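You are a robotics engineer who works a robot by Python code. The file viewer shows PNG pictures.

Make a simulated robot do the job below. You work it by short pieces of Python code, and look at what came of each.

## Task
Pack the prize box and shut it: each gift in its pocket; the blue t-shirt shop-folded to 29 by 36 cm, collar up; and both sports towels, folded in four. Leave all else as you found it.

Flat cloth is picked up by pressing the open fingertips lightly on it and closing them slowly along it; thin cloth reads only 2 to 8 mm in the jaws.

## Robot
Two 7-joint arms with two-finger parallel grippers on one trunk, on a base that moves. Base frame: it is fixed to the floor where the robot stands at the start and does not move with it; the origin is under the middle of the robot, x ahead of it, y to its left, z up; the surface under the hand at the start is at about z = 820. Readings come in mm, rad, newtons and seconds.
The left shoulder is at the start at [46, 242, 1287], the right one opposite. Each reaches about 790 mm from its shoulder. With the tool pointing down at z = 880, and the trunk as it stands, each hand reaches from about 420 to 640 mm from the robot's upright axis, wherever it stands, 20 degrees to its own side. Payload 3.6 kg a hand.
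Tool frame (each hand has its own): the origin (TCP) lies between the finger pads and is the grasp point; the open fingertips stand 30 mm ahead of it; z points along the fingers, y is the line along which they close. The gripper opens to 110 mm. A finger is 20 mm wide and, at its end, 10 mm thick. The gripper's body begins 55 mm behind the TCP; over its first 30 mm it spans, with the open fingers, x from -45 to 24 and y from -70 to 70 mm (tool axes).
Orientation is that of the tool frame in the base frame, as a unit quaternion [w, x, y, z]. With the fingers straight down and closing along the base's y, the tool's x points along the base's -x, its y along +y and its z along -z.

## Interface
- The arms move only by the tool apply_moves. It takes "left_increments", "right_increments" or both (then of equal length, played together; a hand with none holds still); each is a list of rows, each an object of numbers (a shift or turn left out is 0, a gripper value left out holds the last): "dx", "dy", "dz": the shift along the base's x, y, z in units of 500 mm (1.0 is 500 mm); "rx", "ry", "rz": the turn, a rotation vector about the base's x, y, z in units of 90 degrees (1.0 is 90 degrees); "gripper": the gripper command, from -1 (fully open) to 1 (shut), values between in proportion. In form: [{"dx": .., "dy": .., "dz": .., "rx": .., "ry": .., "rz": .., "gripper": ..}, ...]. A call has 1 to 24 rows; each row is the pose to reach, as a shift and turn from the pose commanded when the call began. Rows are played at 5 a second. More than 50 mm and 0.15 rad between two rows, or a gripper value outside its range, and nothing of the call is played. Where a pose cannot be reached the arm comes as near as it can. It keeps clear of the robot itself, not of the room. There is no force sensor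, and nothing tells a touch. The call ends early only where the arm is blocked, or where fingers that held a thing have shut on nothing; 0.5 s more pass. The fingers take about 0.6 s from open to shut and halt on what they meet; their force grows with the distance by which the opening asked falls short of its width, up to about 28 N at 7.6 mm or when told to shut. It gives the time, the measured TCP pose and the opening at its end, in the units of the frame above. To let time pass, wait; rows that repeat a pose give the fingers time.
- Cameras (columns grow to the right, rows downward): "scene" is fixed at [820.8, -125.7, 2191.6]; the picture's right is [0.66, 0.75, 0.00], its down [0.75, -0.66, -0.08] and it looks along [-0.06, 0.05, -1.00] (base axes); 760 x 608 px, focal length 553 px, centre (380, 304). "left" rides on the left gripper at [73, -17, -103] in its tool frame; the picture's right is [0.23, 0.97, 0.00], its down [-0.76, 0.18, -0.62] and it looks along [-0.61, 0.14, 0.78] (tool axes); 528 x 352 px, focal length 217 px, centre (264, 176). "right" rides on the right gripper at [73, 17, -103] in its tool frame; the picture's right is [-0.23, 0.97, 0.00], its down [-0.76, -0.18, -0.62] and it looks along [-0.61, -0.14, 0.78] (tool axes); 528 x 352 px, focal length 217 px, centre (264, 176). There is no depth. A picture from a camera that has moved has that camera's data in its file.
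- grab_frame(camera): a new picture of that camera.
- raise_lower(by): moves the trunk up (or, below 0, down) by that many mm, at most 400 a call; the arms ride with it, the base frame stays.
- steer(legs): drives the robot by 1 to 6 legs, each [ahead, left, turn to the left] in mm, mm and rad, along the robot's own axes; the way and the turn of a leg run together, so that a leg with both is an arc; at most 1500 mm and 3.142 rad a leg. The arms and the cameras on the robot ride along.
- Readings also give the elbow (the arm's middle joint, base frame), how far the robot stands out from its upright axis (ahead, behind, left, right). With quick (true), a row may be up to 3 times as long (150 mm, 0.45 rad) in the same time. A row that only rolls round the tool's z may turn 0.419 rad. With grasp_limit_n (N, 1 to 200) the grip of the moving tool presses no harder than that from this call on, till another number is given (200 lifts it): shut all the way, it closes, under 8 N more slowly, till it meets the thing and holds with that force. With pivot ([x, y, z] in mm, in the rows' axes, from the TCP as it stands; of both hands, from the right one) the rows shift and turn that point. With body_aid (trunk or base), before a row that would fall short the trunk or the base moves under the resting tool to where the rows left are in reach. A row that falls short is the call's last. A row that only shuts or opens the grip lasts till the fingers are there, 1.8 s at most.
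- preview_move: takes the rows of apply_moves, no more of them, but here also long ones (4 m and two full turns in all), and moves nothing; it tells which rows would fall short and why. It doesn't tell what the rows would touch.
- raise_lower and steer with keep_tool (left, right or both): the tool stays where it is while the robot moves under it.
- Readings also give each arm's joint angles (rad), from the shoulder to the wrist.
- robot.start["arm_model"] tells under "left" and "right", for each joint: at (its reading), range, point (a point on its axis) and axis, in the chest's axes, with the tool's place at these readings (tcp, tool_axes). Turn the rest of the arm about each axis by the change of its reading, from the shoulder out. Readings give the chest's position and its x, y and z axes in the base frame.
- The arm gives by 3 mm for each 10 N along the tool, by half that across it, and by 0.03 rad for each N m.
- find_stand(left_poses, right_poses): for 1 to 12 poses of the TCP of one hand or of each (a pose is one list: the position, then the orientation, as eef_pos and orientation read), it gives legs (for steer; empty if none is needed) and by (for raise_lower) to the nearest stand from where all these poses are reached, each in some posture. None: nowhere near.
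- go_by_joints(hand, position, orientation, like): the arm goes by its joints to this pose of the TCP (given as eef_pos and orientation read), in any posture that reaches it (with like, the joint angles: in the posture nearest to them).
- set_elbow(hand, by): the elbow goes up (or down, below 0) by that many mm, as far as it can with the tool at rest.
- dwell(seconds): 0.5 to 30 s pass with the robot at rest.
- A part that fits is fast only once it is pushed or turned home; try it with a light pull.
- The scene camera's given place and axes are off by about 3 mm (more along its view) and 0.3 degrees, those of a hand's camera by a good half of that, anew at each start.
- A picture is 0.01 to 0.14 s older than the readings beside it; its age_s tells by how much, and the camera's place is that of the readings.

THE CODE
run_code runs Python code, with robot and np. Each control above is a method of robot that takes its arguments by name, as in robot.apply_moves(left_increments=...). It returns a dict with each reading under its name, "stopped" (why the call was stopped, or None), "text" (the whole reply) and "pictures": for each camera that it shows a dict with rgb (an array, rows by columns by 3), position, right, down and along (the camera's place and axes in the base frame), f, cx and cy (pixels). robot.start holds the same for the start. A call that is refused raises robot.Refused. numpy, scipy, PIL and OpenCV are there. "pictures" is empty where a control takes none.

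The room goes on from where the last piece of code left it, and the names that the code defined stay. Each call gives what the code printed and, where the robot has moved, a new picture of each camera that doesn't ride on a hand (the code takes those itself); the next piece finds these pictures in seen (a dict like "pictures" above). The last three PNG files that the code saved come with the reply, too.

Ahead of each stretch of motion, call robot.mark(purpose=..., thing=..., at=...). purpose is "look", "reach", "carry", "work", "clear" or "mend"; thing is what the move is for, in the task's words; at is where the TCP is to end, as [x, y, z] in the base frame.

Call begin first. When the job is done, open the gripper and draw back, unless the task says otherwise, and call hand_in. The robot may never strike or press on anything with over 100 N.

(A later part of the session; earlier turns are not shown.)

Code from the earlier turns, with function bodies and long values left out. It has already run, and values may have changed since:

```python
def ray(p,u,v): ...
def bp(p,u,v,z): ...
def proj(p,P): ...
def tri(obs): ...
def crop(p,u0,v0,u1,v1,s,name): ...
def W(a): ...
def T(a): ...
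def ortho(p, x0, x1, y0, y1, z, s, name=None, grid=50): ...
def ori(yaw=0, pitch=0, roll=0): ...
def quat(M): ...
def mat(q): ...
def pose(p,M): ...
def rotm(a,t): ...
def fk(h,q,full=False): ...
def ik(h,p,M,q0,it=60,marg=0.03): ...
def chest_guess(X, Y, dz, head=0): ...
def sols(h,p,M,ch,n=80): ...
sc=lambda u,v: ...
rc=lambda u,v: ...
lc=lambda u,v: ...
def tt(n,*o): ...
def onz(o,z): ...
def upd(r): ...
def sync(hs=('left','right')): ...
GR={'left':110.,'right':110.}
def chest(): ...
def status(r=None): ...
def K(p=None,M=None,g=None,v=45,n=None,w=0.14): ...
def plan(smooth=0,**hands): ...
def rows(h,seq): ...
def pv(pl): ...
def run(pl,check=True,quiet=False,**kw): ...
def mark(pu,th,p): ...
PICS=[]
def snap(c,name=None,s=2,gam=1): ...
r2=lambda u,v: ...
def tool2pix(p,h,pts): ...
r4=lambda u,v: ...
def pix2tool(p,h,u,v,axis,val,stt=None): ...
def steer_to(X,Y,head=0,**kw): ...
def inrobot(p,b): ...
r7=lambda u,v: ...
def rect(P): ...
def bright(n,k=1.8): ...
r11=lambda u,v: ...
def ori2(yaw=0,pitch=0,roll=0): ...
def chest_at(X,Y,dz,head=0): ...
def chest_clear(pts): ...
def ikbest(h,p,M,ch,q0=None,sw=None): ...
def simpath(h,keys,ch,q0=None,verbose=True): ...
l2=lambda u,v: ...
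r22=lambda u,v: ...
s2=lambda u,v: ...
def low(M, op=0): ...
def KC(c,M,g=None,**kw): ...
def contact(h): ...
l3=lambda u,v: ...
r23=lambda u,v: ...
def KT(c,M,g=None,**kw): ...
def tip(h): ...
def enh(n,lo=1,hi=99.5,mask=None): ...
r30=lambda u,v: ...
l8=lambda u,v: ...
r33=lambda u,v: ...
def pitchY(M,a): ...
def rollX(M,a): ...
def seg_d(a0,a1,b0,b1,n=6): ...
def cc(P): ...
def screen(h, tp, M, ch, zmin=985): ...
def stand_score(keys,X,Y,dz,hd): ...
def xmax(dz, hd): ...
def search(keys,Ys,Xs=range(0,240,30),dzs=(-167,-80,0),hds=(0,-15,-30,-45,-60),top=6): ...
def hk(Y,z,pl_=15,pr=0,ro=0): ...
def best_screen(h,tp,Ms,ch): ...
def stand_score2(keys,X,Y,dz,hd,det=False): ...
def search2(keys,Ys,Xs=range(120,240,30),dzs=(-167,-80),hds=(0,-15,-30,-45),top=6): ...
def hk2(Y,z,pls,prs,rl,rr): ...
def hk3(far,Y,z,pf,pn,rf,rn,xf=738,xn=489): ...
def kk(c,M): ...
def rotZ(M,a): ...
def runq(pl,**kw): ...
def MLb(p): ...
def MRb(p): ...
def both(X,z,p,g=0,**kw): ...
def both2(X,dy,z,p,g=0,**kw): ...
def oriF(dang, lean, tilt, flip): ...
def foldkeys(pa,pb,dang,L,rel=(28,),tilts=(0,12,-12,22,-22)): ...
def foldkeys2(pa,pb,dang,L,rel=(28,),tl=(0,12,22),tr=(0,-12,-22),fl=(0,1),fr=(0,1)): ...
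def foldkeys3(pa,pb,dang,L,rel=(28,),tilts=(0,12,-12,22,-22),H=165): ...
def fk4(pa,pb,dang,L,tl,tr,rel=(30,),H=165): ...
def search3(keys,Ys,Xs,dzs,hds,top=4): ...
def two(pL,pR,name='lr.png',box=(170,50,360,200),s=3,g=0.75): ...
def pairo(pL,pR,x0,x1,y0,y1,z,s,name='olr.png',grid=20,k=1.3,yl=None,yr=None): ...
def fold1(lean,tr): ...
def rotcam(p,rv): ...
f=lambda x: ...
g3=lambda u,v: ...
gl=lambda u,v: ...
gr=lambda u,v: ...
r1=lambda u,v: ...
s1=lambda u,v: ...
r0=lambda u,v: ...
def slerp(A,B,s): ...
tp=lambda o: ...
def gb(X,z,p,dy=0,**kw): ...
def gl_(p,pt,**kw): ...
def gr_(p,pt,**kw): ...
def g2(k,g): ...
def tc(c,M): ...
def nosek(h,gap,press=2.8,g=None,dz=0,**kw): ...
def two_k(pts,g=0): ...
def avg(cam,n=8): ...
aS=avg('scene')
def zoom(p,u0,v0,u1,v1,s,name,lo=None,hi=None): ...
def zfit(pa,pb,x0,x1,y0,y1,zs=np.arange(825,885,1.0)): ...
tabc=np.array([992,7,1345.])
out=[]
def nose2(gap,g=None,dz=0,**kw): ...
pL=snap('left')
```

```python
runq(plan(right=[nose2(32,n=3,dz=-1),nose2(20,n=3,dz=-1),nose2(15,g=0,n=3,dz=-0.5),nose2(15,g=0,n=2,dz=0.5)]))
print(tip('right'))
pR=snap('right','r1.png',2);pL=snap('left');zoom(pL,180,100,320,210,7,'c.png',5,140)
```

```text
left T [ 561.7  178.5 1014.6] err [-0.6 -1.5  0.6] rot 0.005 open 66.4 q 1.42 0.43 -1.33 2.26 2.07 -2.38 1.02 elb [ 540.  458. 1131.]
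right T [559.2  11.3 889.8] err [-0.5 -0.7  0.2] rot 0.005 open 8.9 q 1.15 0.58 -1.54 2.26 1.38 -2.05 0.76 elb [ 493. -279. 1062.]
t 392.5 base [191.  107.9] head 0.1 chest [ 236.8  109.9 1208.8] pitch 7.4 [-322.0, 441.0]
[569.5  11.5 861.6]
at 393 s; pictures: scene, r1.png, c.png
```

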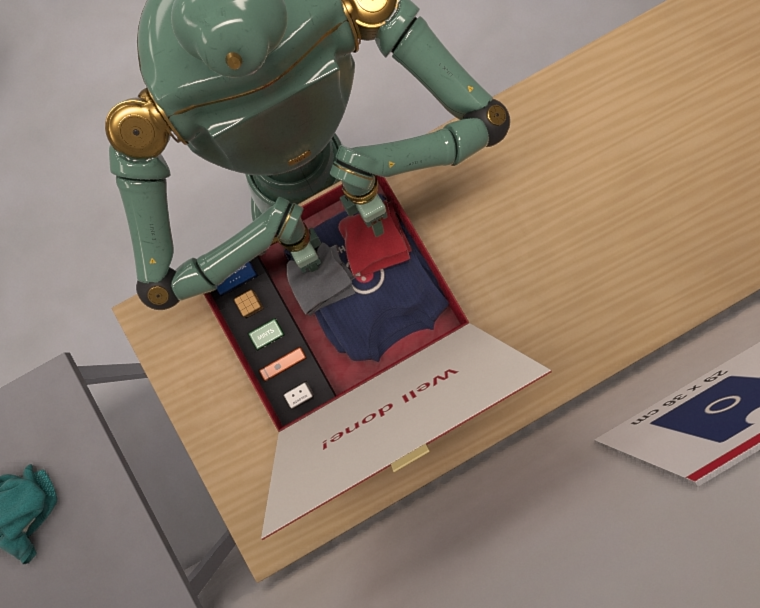

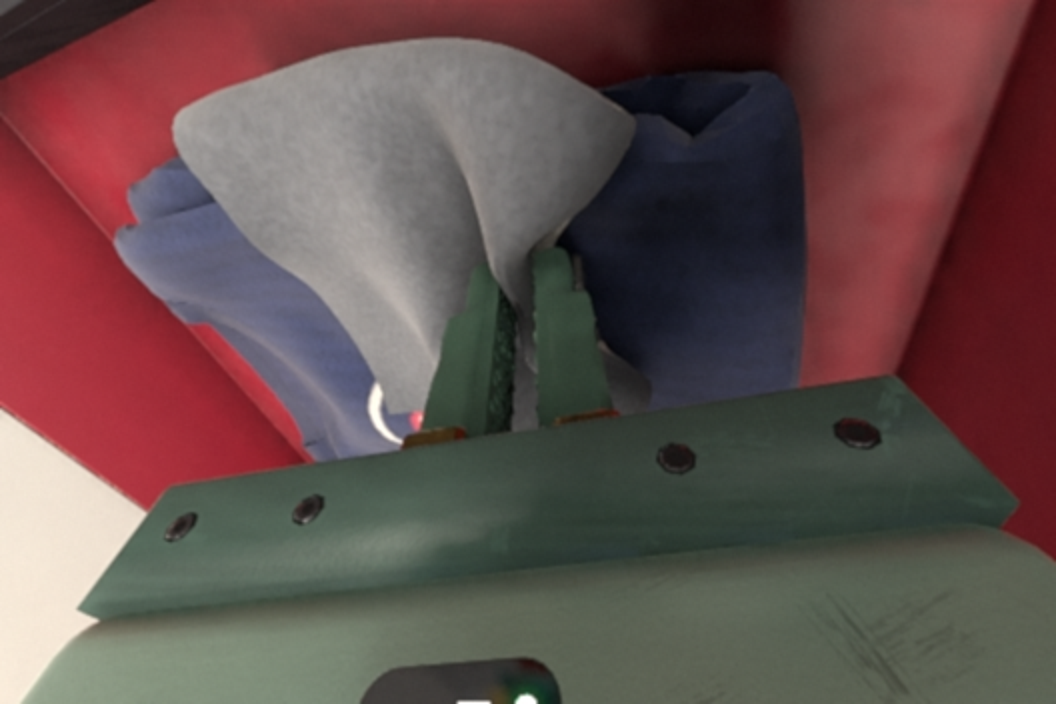

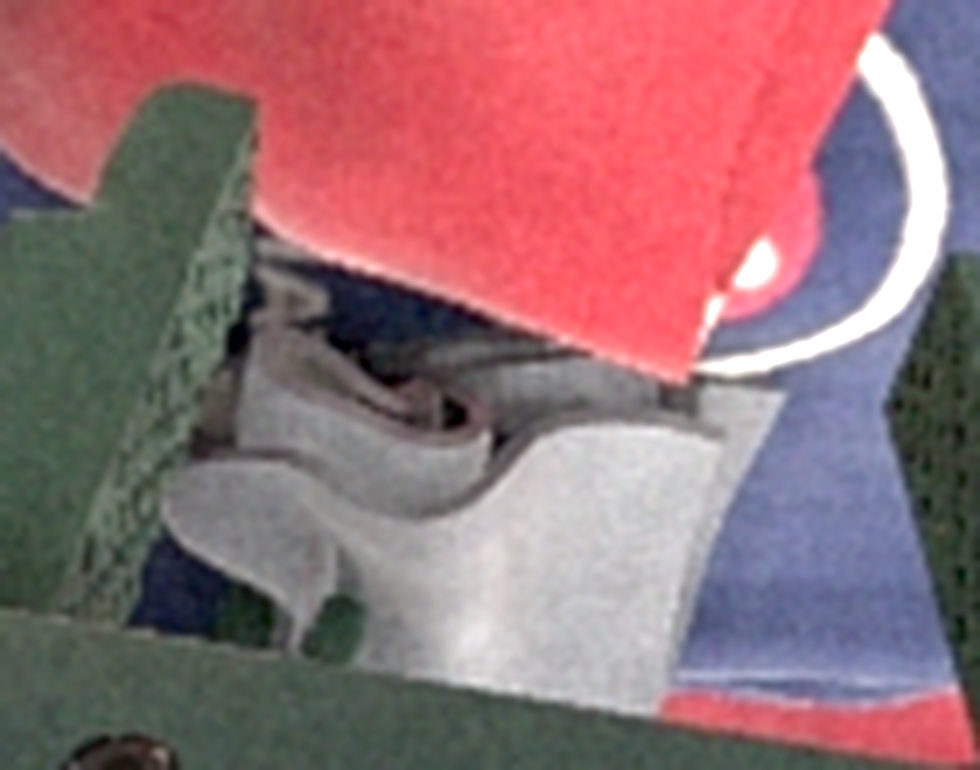

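```python
runq(plan(smooth=1,right=[KT((574,12,880),ori(89,20,0),0,v=9),KT((600,12,930),ori(89,18,0),0,v=20),KT((635,12,975),ori(89,14,0),0,v=25),KT((660,12,1020),ori(89,12,0),0,v=25)]))
pR=snap('right','r1.png',2);pL=snap('left','l1.png',2);pS=snap('scene');zoom(pS,280,230,400,350,7,'c.png',10,170)
```

```text
left T [ 561.9  178.5 1014.6] err [-0.4 -1.5  0.6] rot 0.005 open 66.4 q 1.42 0.43 -1.33 2.26 2.08 -2.38 1.02 elb [ 540.  458. 1131.]
right T [ 653.7   11.4 1049.7] err [-0.1 -0.6  0.4] rot 0.009 open 8.6 q 1.58 0.53 -1.33 1.96 2.08 -2.16 0.58 elb [ 541. -263. 1179.]
t 395.3 base [190.9 107.9] head 0.1 chest [ 237.4  109.7 1207.9] pitch 7.5 [-322.0, 441.0]
at 396 s; pictures: scene, r1.png, l1.png, c.png
```

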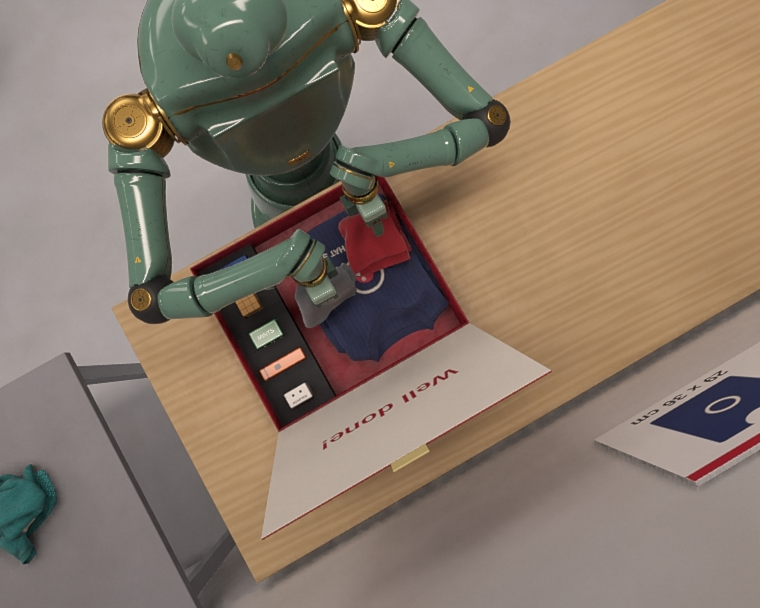

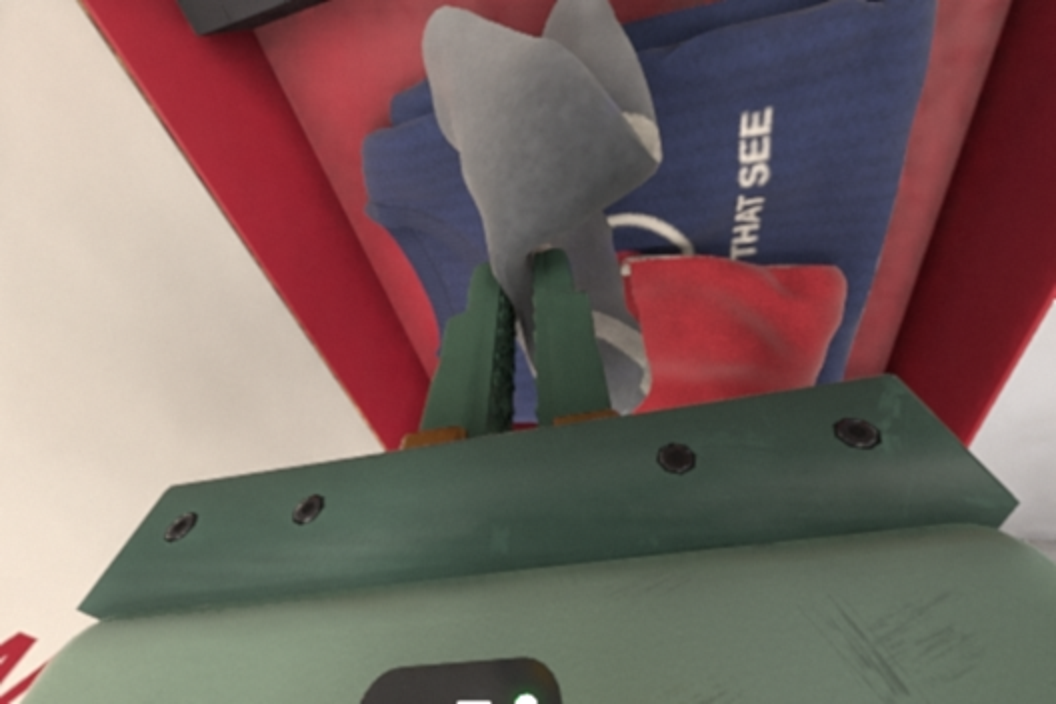

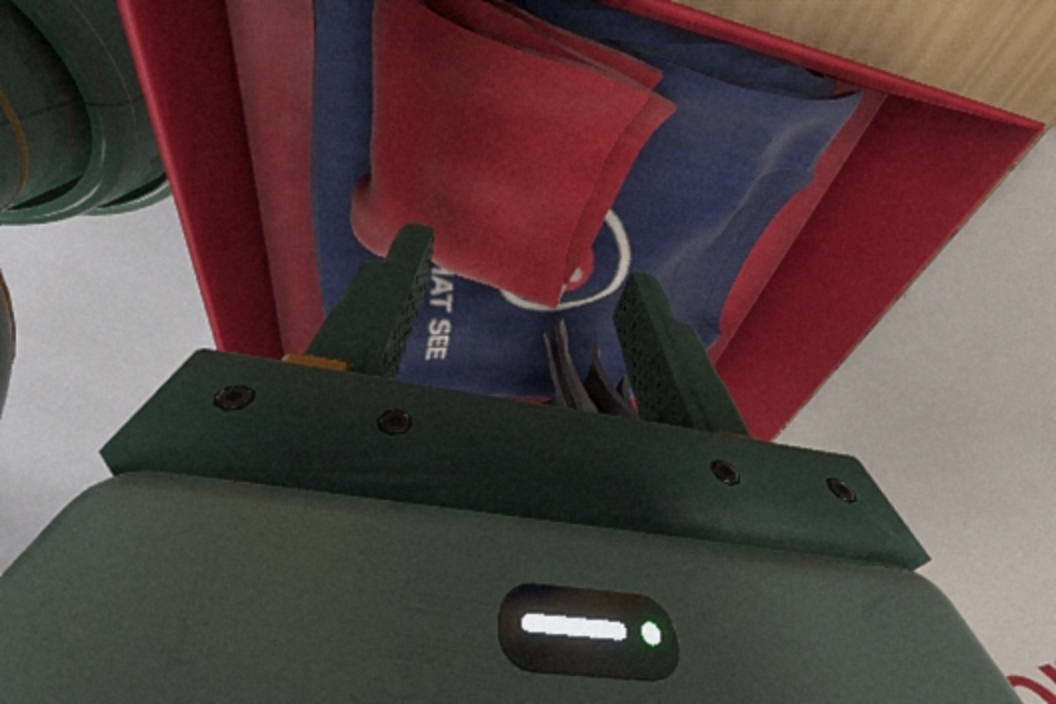

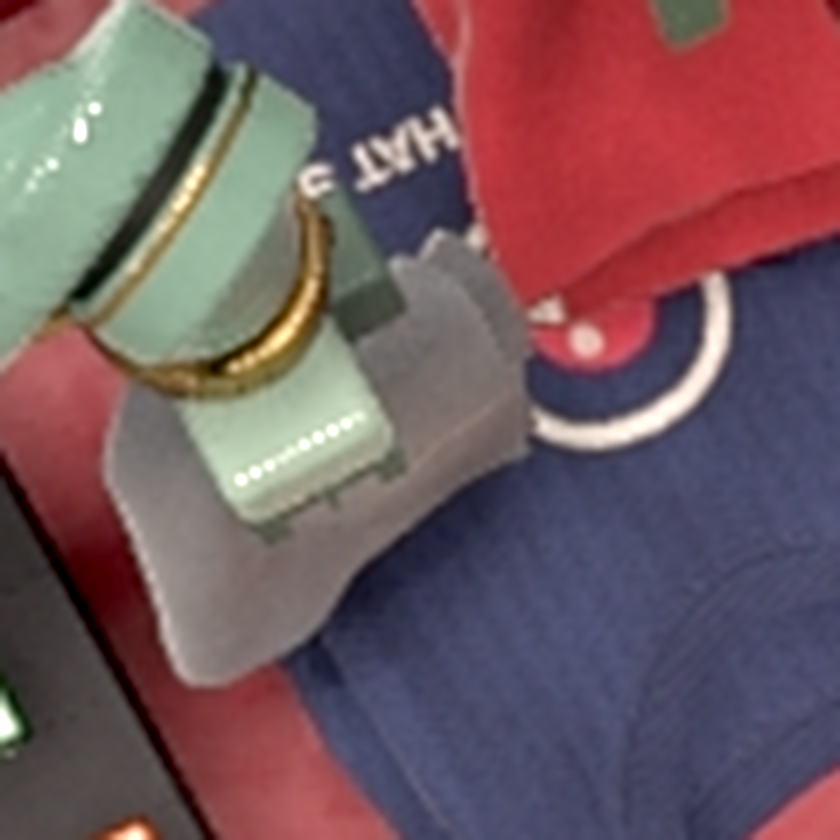

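```python
aL=avg('left',4)
zoom(aL,255,145,335,215,12,'c.png',5,130)
def onY(p,u,v,Y):
    o=T(p['position']);d=T(np.array(p['along'])+np.array(p['right'])*(u-p['cx'])/p['f']+np.array(p['down'])*(v-p['cy'])/p['f'])
    return o+d*(Y-o[1])/d[1]
for uv in [(273,166.5),(280.5,160),(297.5,172),(311.5,189)]:
    print(uv,[onY(aL,*uv,Y).round() for Y in (60,70,80)])
ortho(pS,600,740,-80,110,950,6,'o.png',20);bright('o.png',1.6)
for uv in [(222,3),(290,0),(330,78)]: print(uv,[onY(pR,*uv,Y).round() for Y in (-50,-55,-60)],[onz((pR,)+uv,z).round() for z in (890,920,950)])
```

```text
(273, 166.5) [array([647.,  60., 860.]), array([640.,  70., 874.]), array([633.,  80., 887.])]
(280.5, 160) [array([666.,  60., 842.]), array([658.,  70., 856.]), array([650.,  80., 870.])]
(297.5, 172) [array([685.,  60., 873.]), array([676.,  70., 886.]), array([667.,  80., 898.])]
(311.5, 189) [array([692.,  60., 912.]), array([683.,  70., 923.]), array([674.,  80., 933.])]
(222, 3) [array([ 508.,  -50., 1424.]), array([ 557.,  -55., 1297.]), array([ 605.,  -60., 1169.])] [array([711., -71., 890.]), array([700., -70., 920.]), array([689., -69., 950.])]
(290, 0) [array([704., -50., 430.]), array([663., -55., 759.]), array([ 621.,  -60., 1089.])] [array([646., -57., 890.]), array([642., -57., 920.]), array([639., -58., 950.])]
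(330, 78) [array([ 614.,  -50., 1112.]), array([ 614.,  -55., 1128.]), array([ 614.,  -60., 1144.])] [array([615.,  19., 890.]), array([615.,   9., 920.]), array([615.,   0., 950.])]
at 398 s; pictures: c.png, o.png
```

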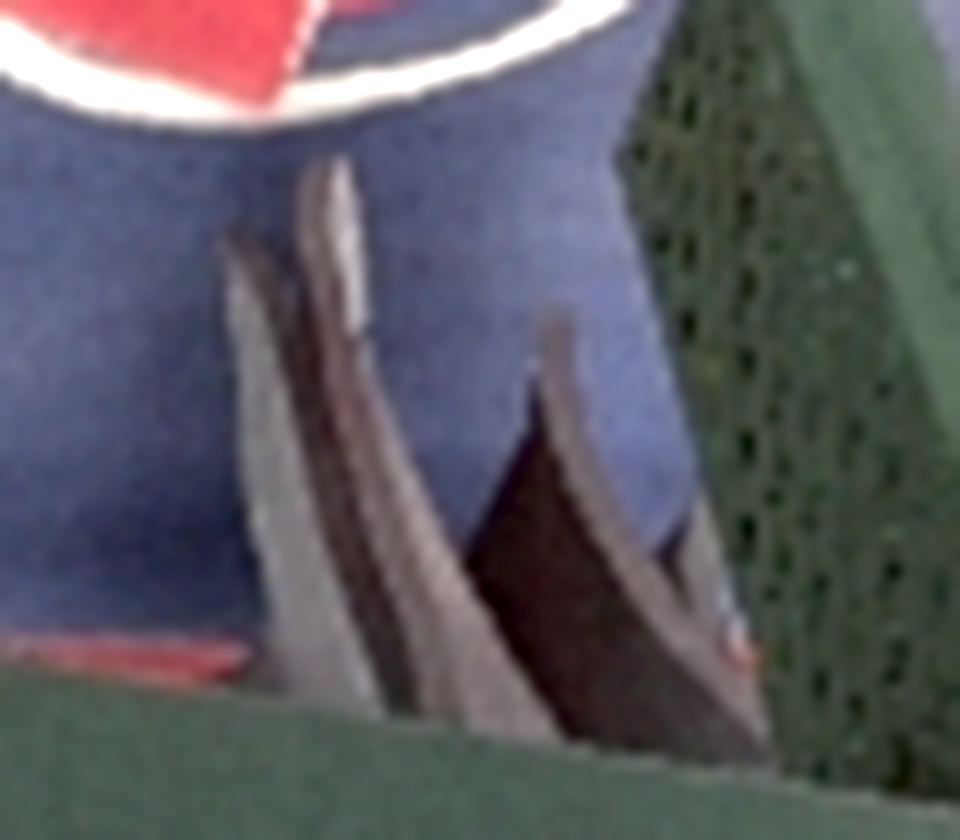

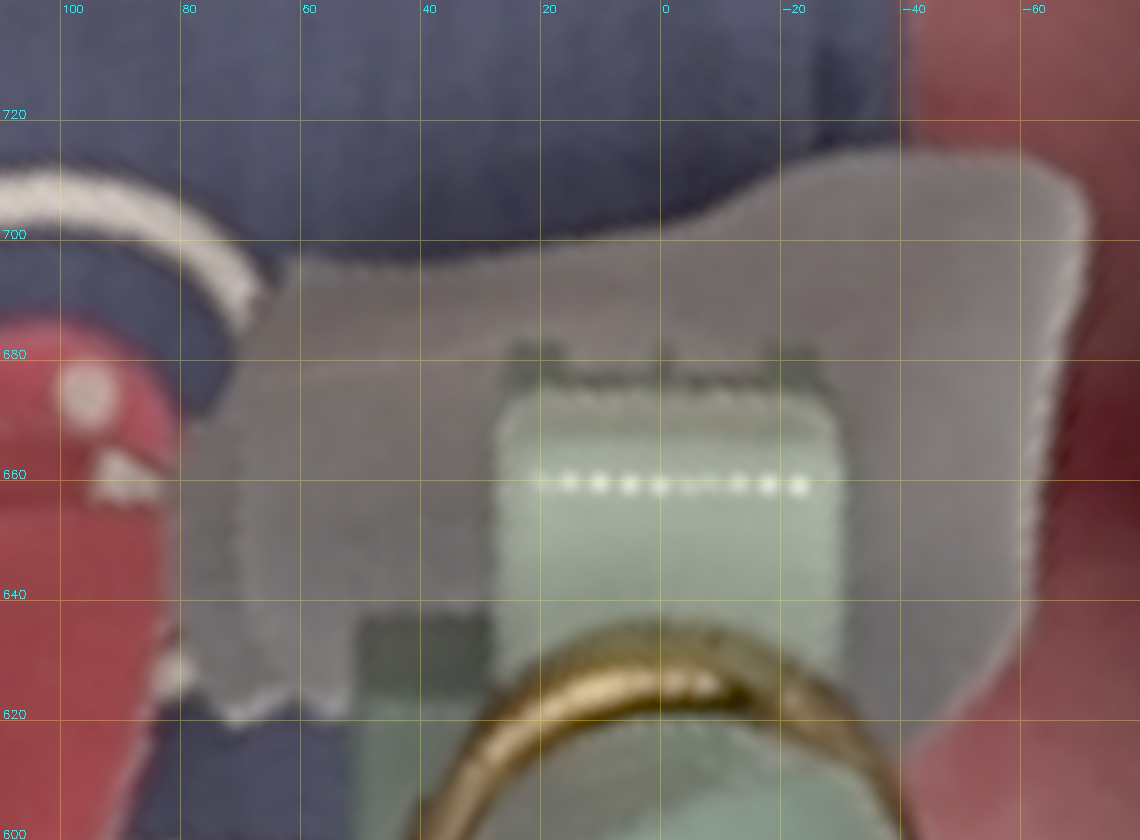

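```python
YR=9
runq(plan(smooth=1,right=[KT((706,YR,1018),ori(89,34,0),0,v=18),KT((700,YR,1000),ori(89,38,0),0,v=12),KT((682,YR,988),ori(89,38,0),0,v=11),KT((664,YR,976),ori(89,38,0),0,v=11)]))
pR=snap('right','r1.png',2);aL=avg('left',3);zoom(aL,240,125,345,215,10,'c.png',5,130);pS=snap('scene');ortho(pS,560,760,-90,130,865,5,'o.png',20);bright('o.png',1.6)
```

```text
left T [ 561.8  178.4 1014.6] err [-0.5 -1.6  0.6] rot 0.005 open 66.4 q 1.42 0.43 -1.33 2.26 2.07 -2.38 1.02 elb [ 540.  458. 1131.]
right T [ 645.4    8.2 1000.2] err [-0.1 -0.8  0.6] rot 0.004 open 8.4 q 1.33 0.58 -1.40 2.26 1.39 -2.16 0.72 elb [ 518. -278. 1112.]
t 399.8 base [191.  107.9] head 0.1 chest [ 237.1  109.7 1208.7] pitch 7.4 [-322.0, 441.0]
at 401 s; pictures: scene, r1.png, c.png, o.png
```

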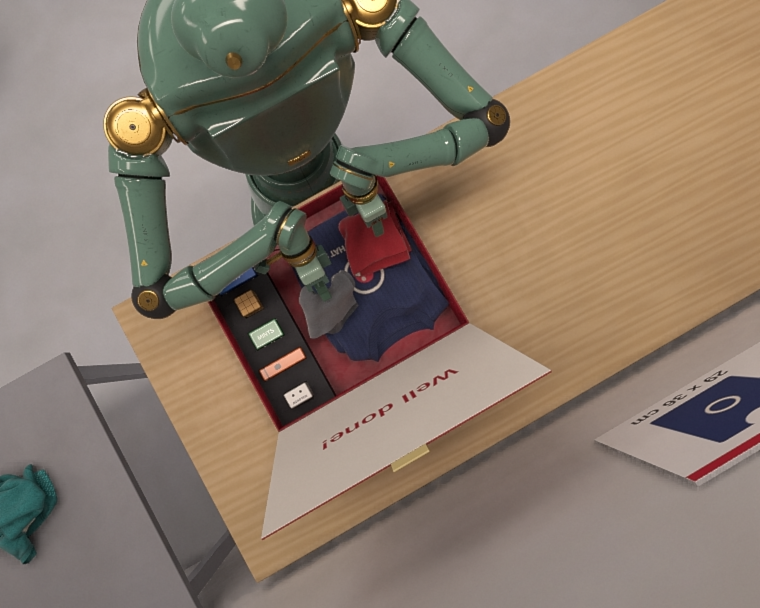

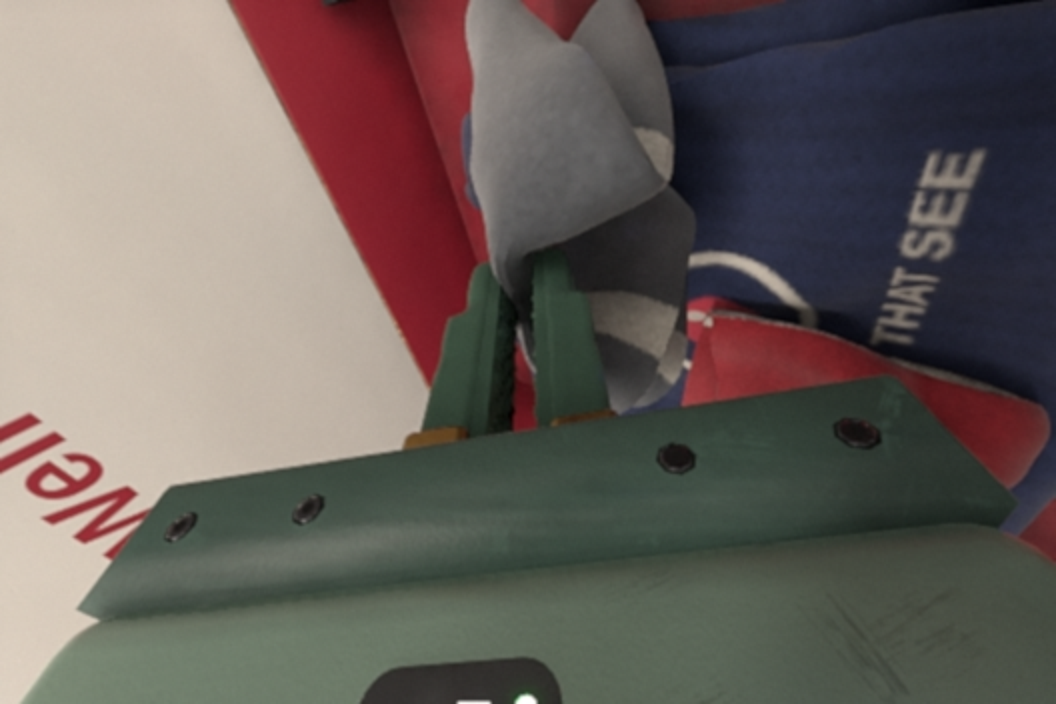

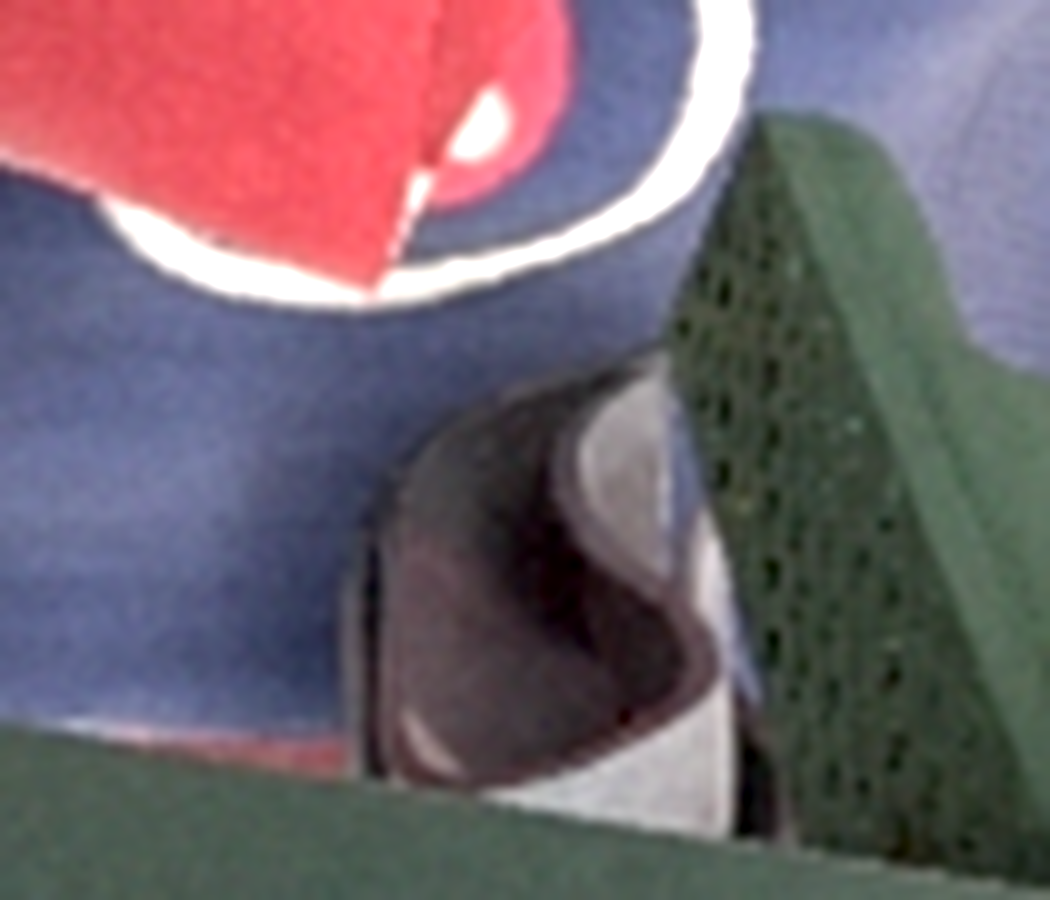

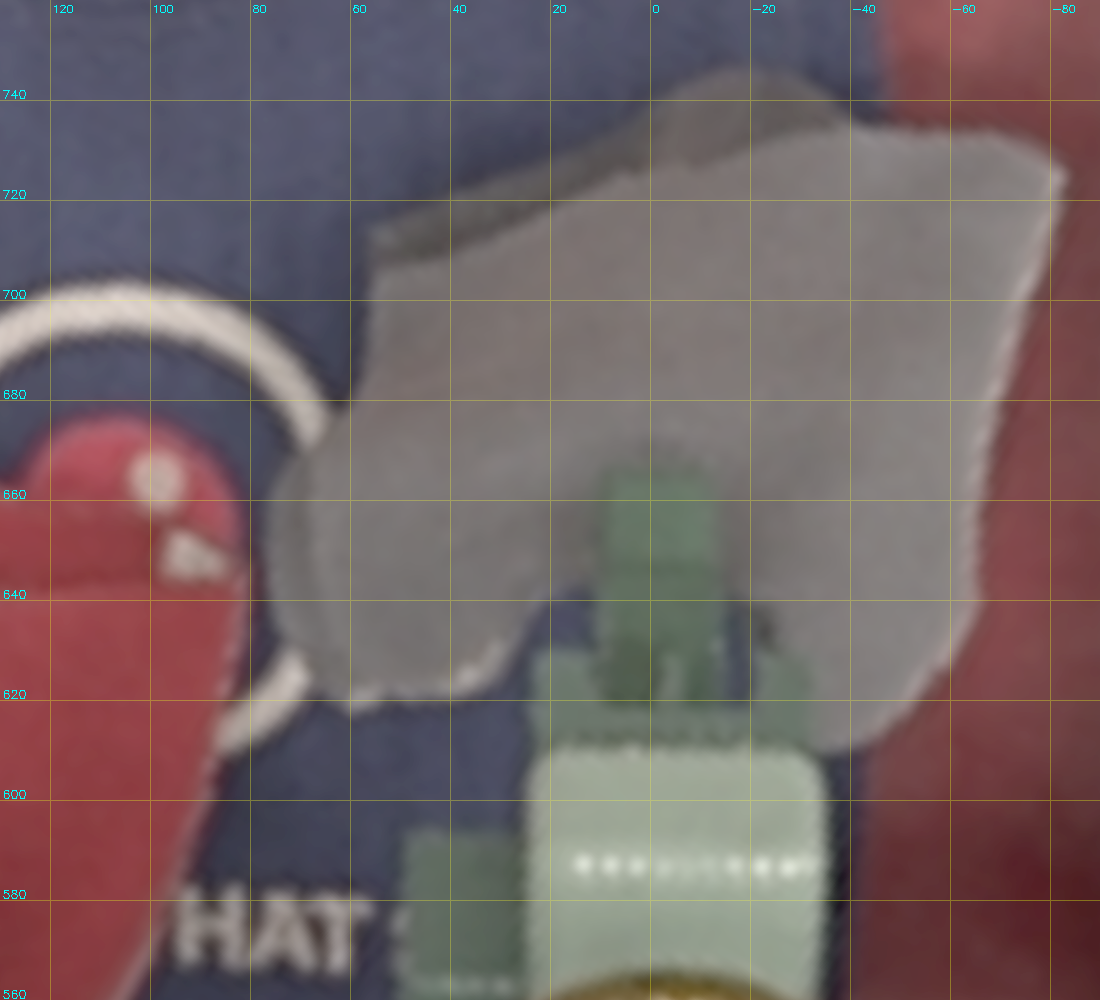

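```python
runq(plan(smooth=0,right=[KT((640,YR+2,962),ori(89,38,0),0,v=10),KT((618,YR+3,940),ori(89,36,0),0,v=10)]))
pR=snap('right','r1.png',2);aL=avg('left',3);zoom(aL,220,125,325,215,10,'c.png',5,130);pS=snap('scene');ortho(pS,540,760,-90,130,865,5,'o.png',20);bright('o.png',1.6)
```

```text
left T [ 561.8  178.4 1014.6] err [-0.5 -1.6  0.6] rot 0.005 open 66.4 q 1.42 0.43 -1.33 2.26 2.07 -2.38 1.02 elb [ 540.  458. 1131.]
right T [599.5  11.5 964.8] err [-0.8 -0.5  0.5] rot 0.005 open 8.4 q 1.26 0.57 -1.50 2.35 1.35 -2.23 0.88 elb [ 511. -275. 1091.]
t 402.7 base [191.  107.9] head 0.1 chest [ 237.1  109.7 1208.7] pitch 7.4 [-322.0, 441.0]
at 403 s; pictures: scene, r1.png, c.png, o.png
```

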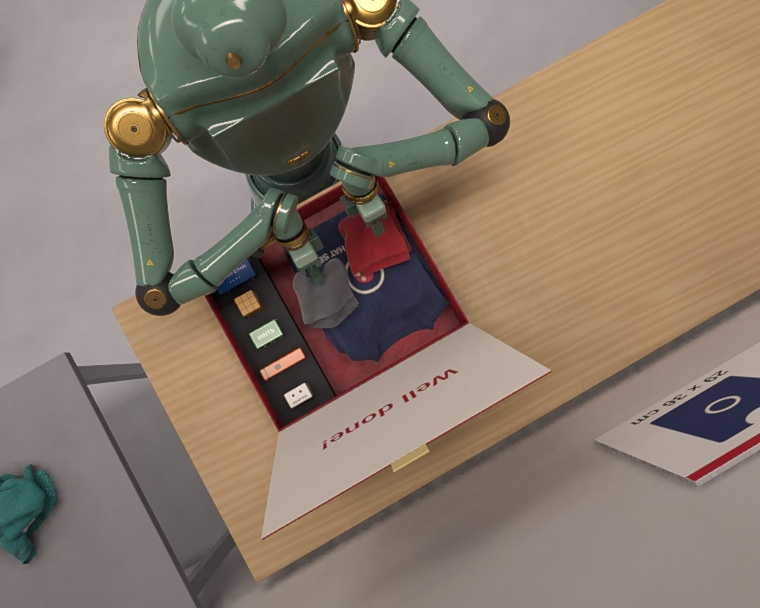

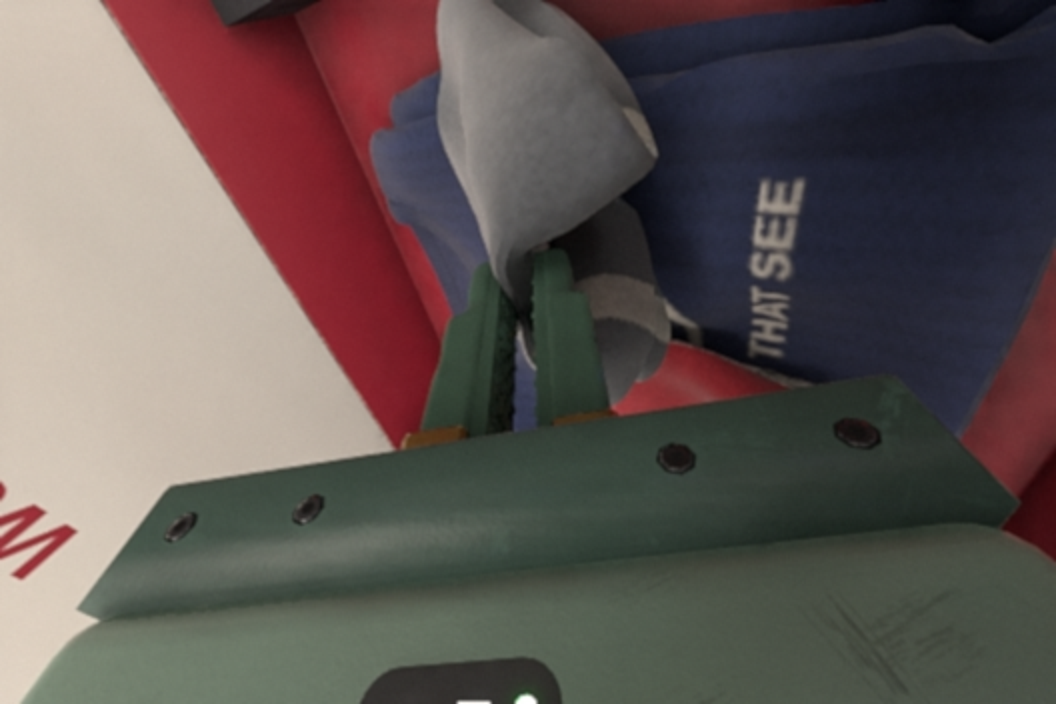

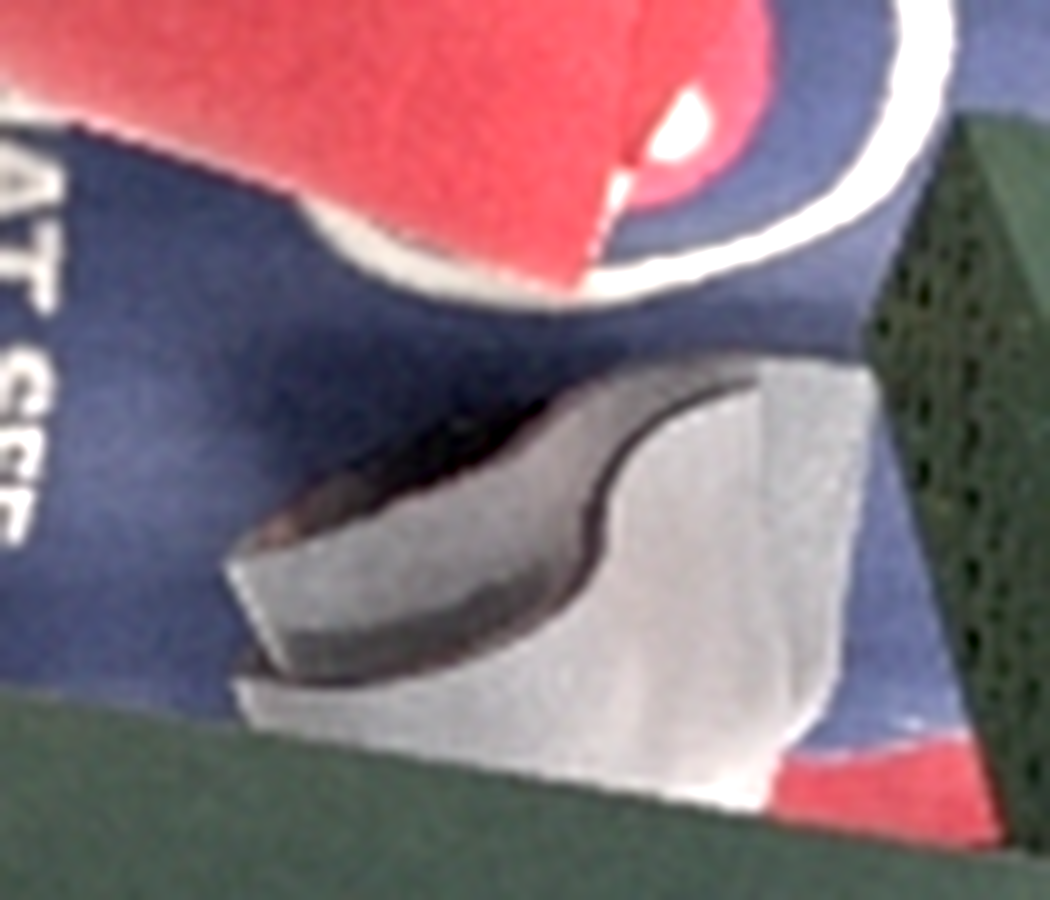

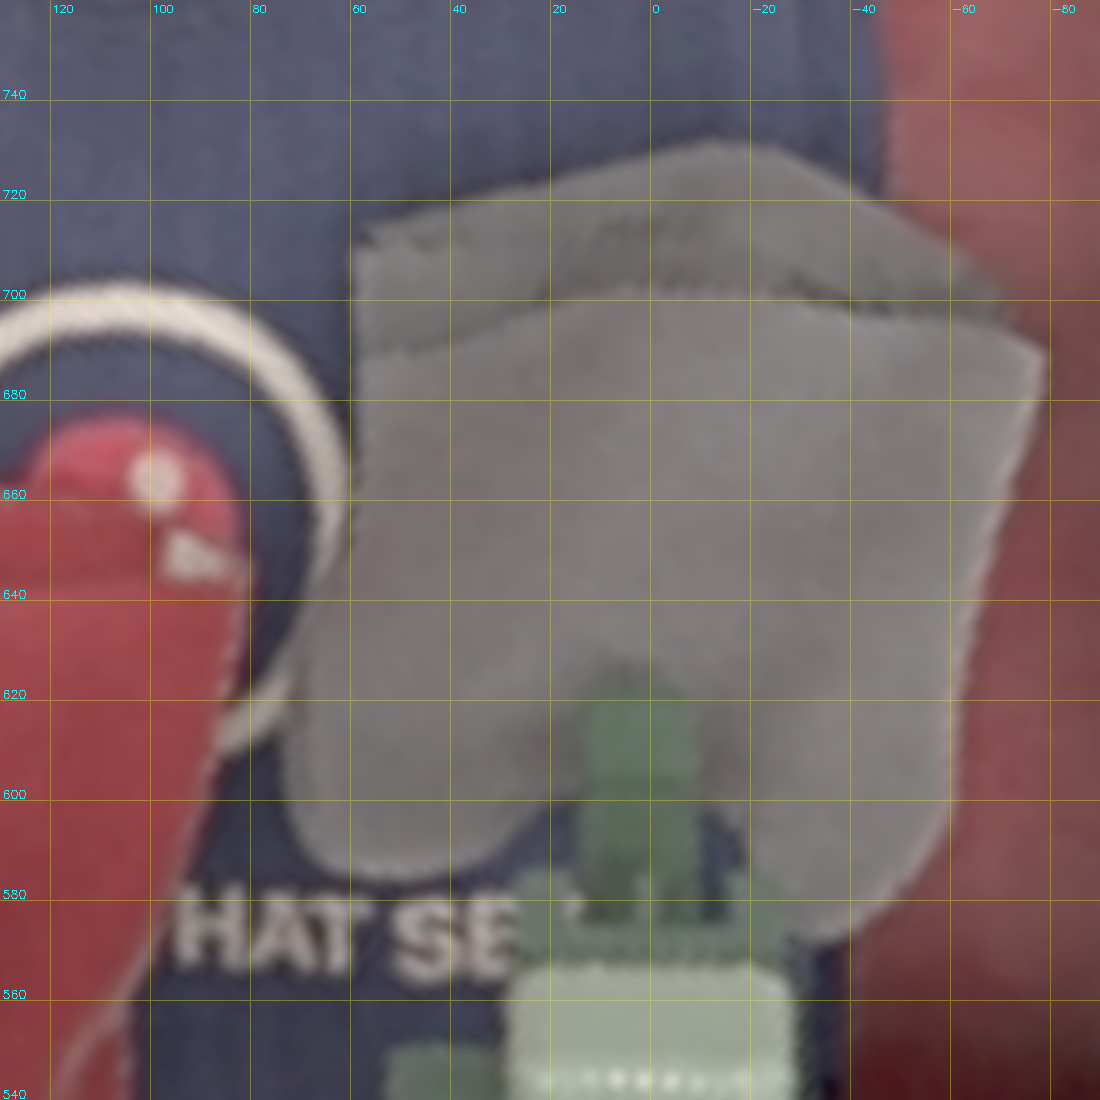

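```python
runq(plan(smooth=0,right=[KT((602,YR+4,914),ori(89,32,0),0,v=10),KT((593,YR+5,888),ori(89,26,0),0,v=10),KT((591,YR+5,870),ori(89,20,0),0,v=9)]))
pR=snap('right','r1.png',2);aL=avg('left',3);zoom(aL,200,125,325,215,9,'c.png',5,130);pS=snap('scene');ortho(pS,540,760,-90,130,865,5,'o.png',20);bright('o.png',1.6)
```

```text
left T [ 561.8  178.5 1014.6] err [-0.5 -1.5  0.6] rot 0.005 open 66.4 q 1.42 0.43 -1.33 2.26 2.07 -2.38 1.02 elb [ 540.  458. 1131.]
right T [580.8  13.2 898.5] err [ 0.1 -0.8  0.3] rot 0.007 open 8.1 q 1.16 0.57 -1.50 2.21 1.41 -2.04 0.70 elb [ 498. -276. 1067.]
t 404.9 base [191.  107.9] head 0.1 chest [ 237.1  109.8 1208.7] pitch 7.4 [-322.0, 441.0]
at 405 s; pictures: scene, r1.png, c.png, o.png
```

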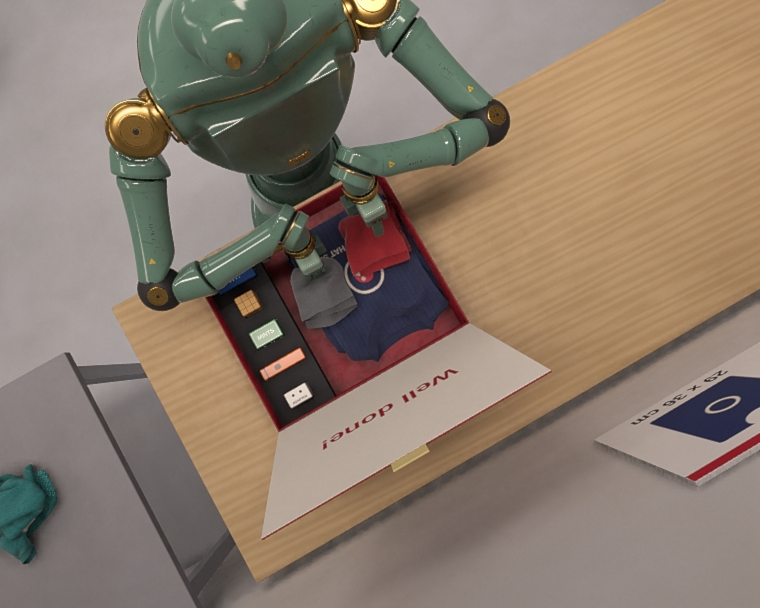

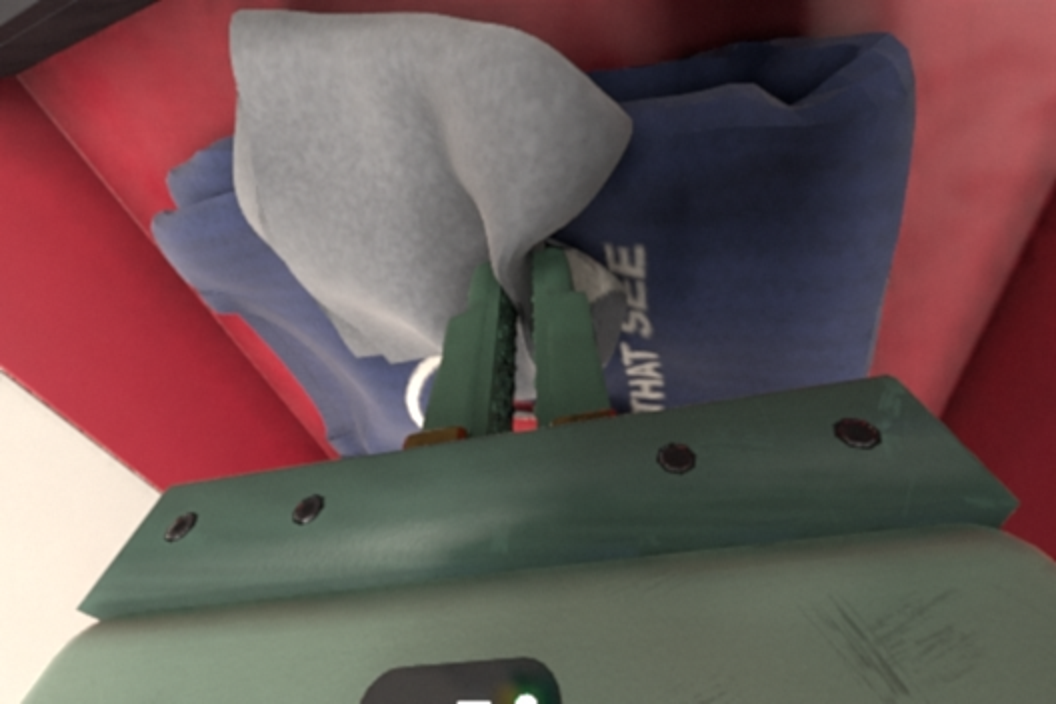

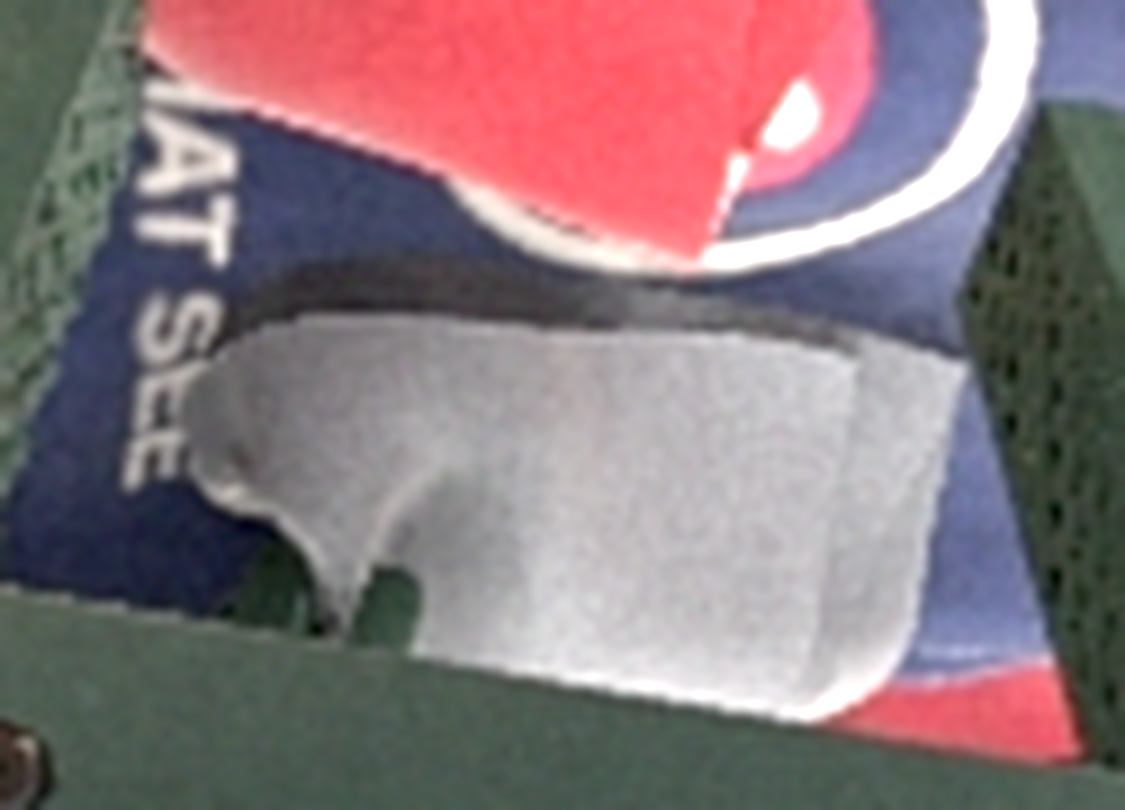

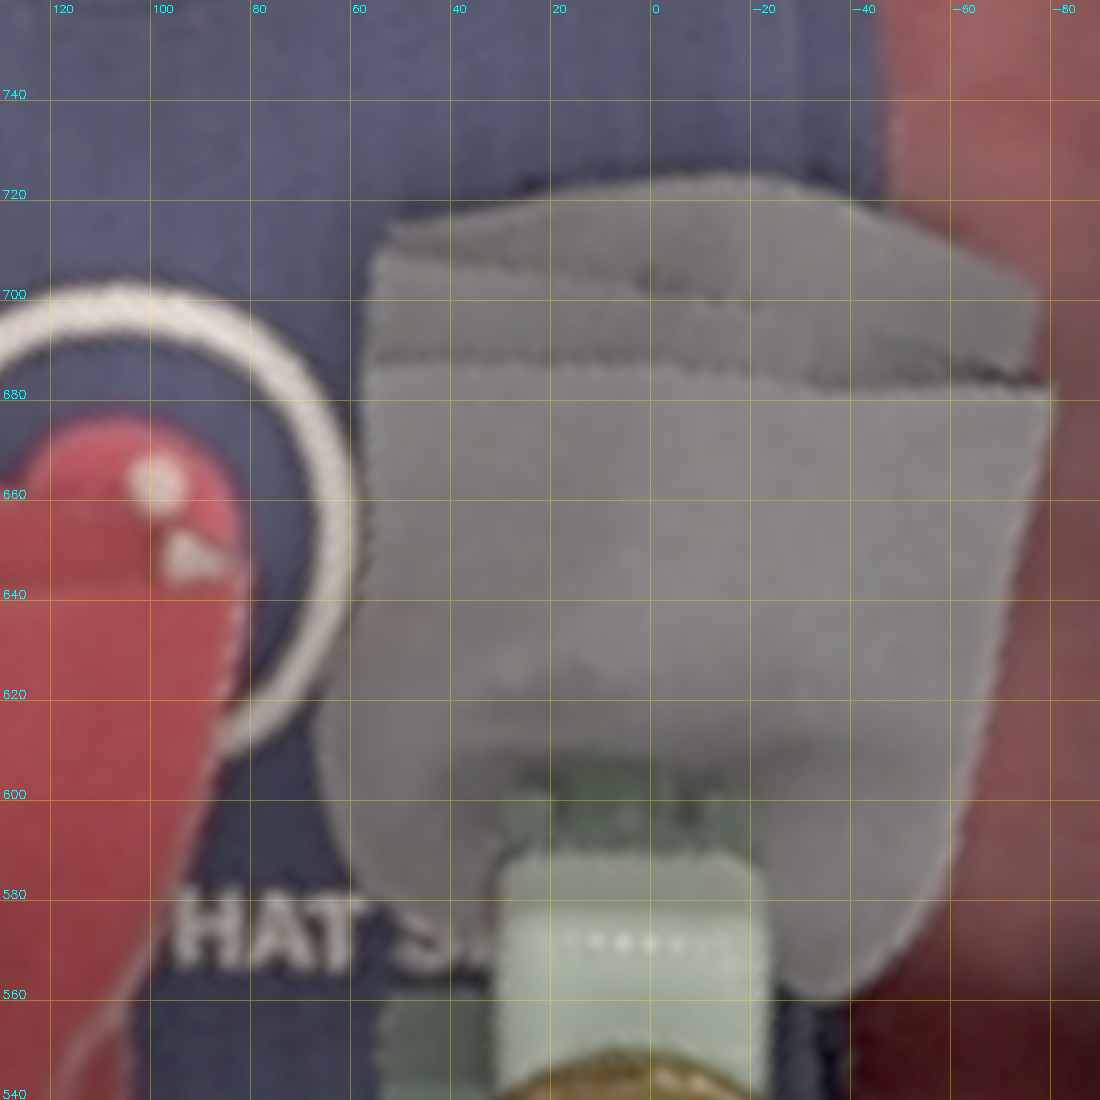

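```python
mark('clear','grey sports towel',(575,0,1015))
GR['right']=8
runq(plan(right=[KT((573,14,876),ori(89,12,0),54,n=5),KT((572,14,915),ori(89,12,0),58,v=14),KT((580,-10,985),ori(89,15,0),60,v=30)]))
pR=snap('right','r1.png',2);aL=avg('left',3);zoom(aL,200,125,325,215,9,'c.png',5,130);pS=snap('scene');ortho(pS,480,760,-100,270,865,3.2,'o.png',20);bright('o.png',1.6)
```

```text
left T [ 561.8  178.4 1014.5] err [-0.5 -1.6  0.5] rot 0.005 open 66.4 q 1.42 0.43 -1.33 2.26 2.07 -2.38 1.02 elb [ 540.  458. 1131.]
right T [ 571.5  -10.8 1014.1] err [-0.8 -0.8  0.1] rot 0.002 open 58.3 q 1.51 0.65 -1.41 2.33 1.97 -2.14 0.81 elb [ 519. -298. 1161.]
t 407.9 base [190.9 107.9] head 0.1 chest [ 237.   109.7 1209. ] pitch 7.4 [-322.0, 441.0]
at 408 s; pictures: scene, r1.png, c.png, o.png
```

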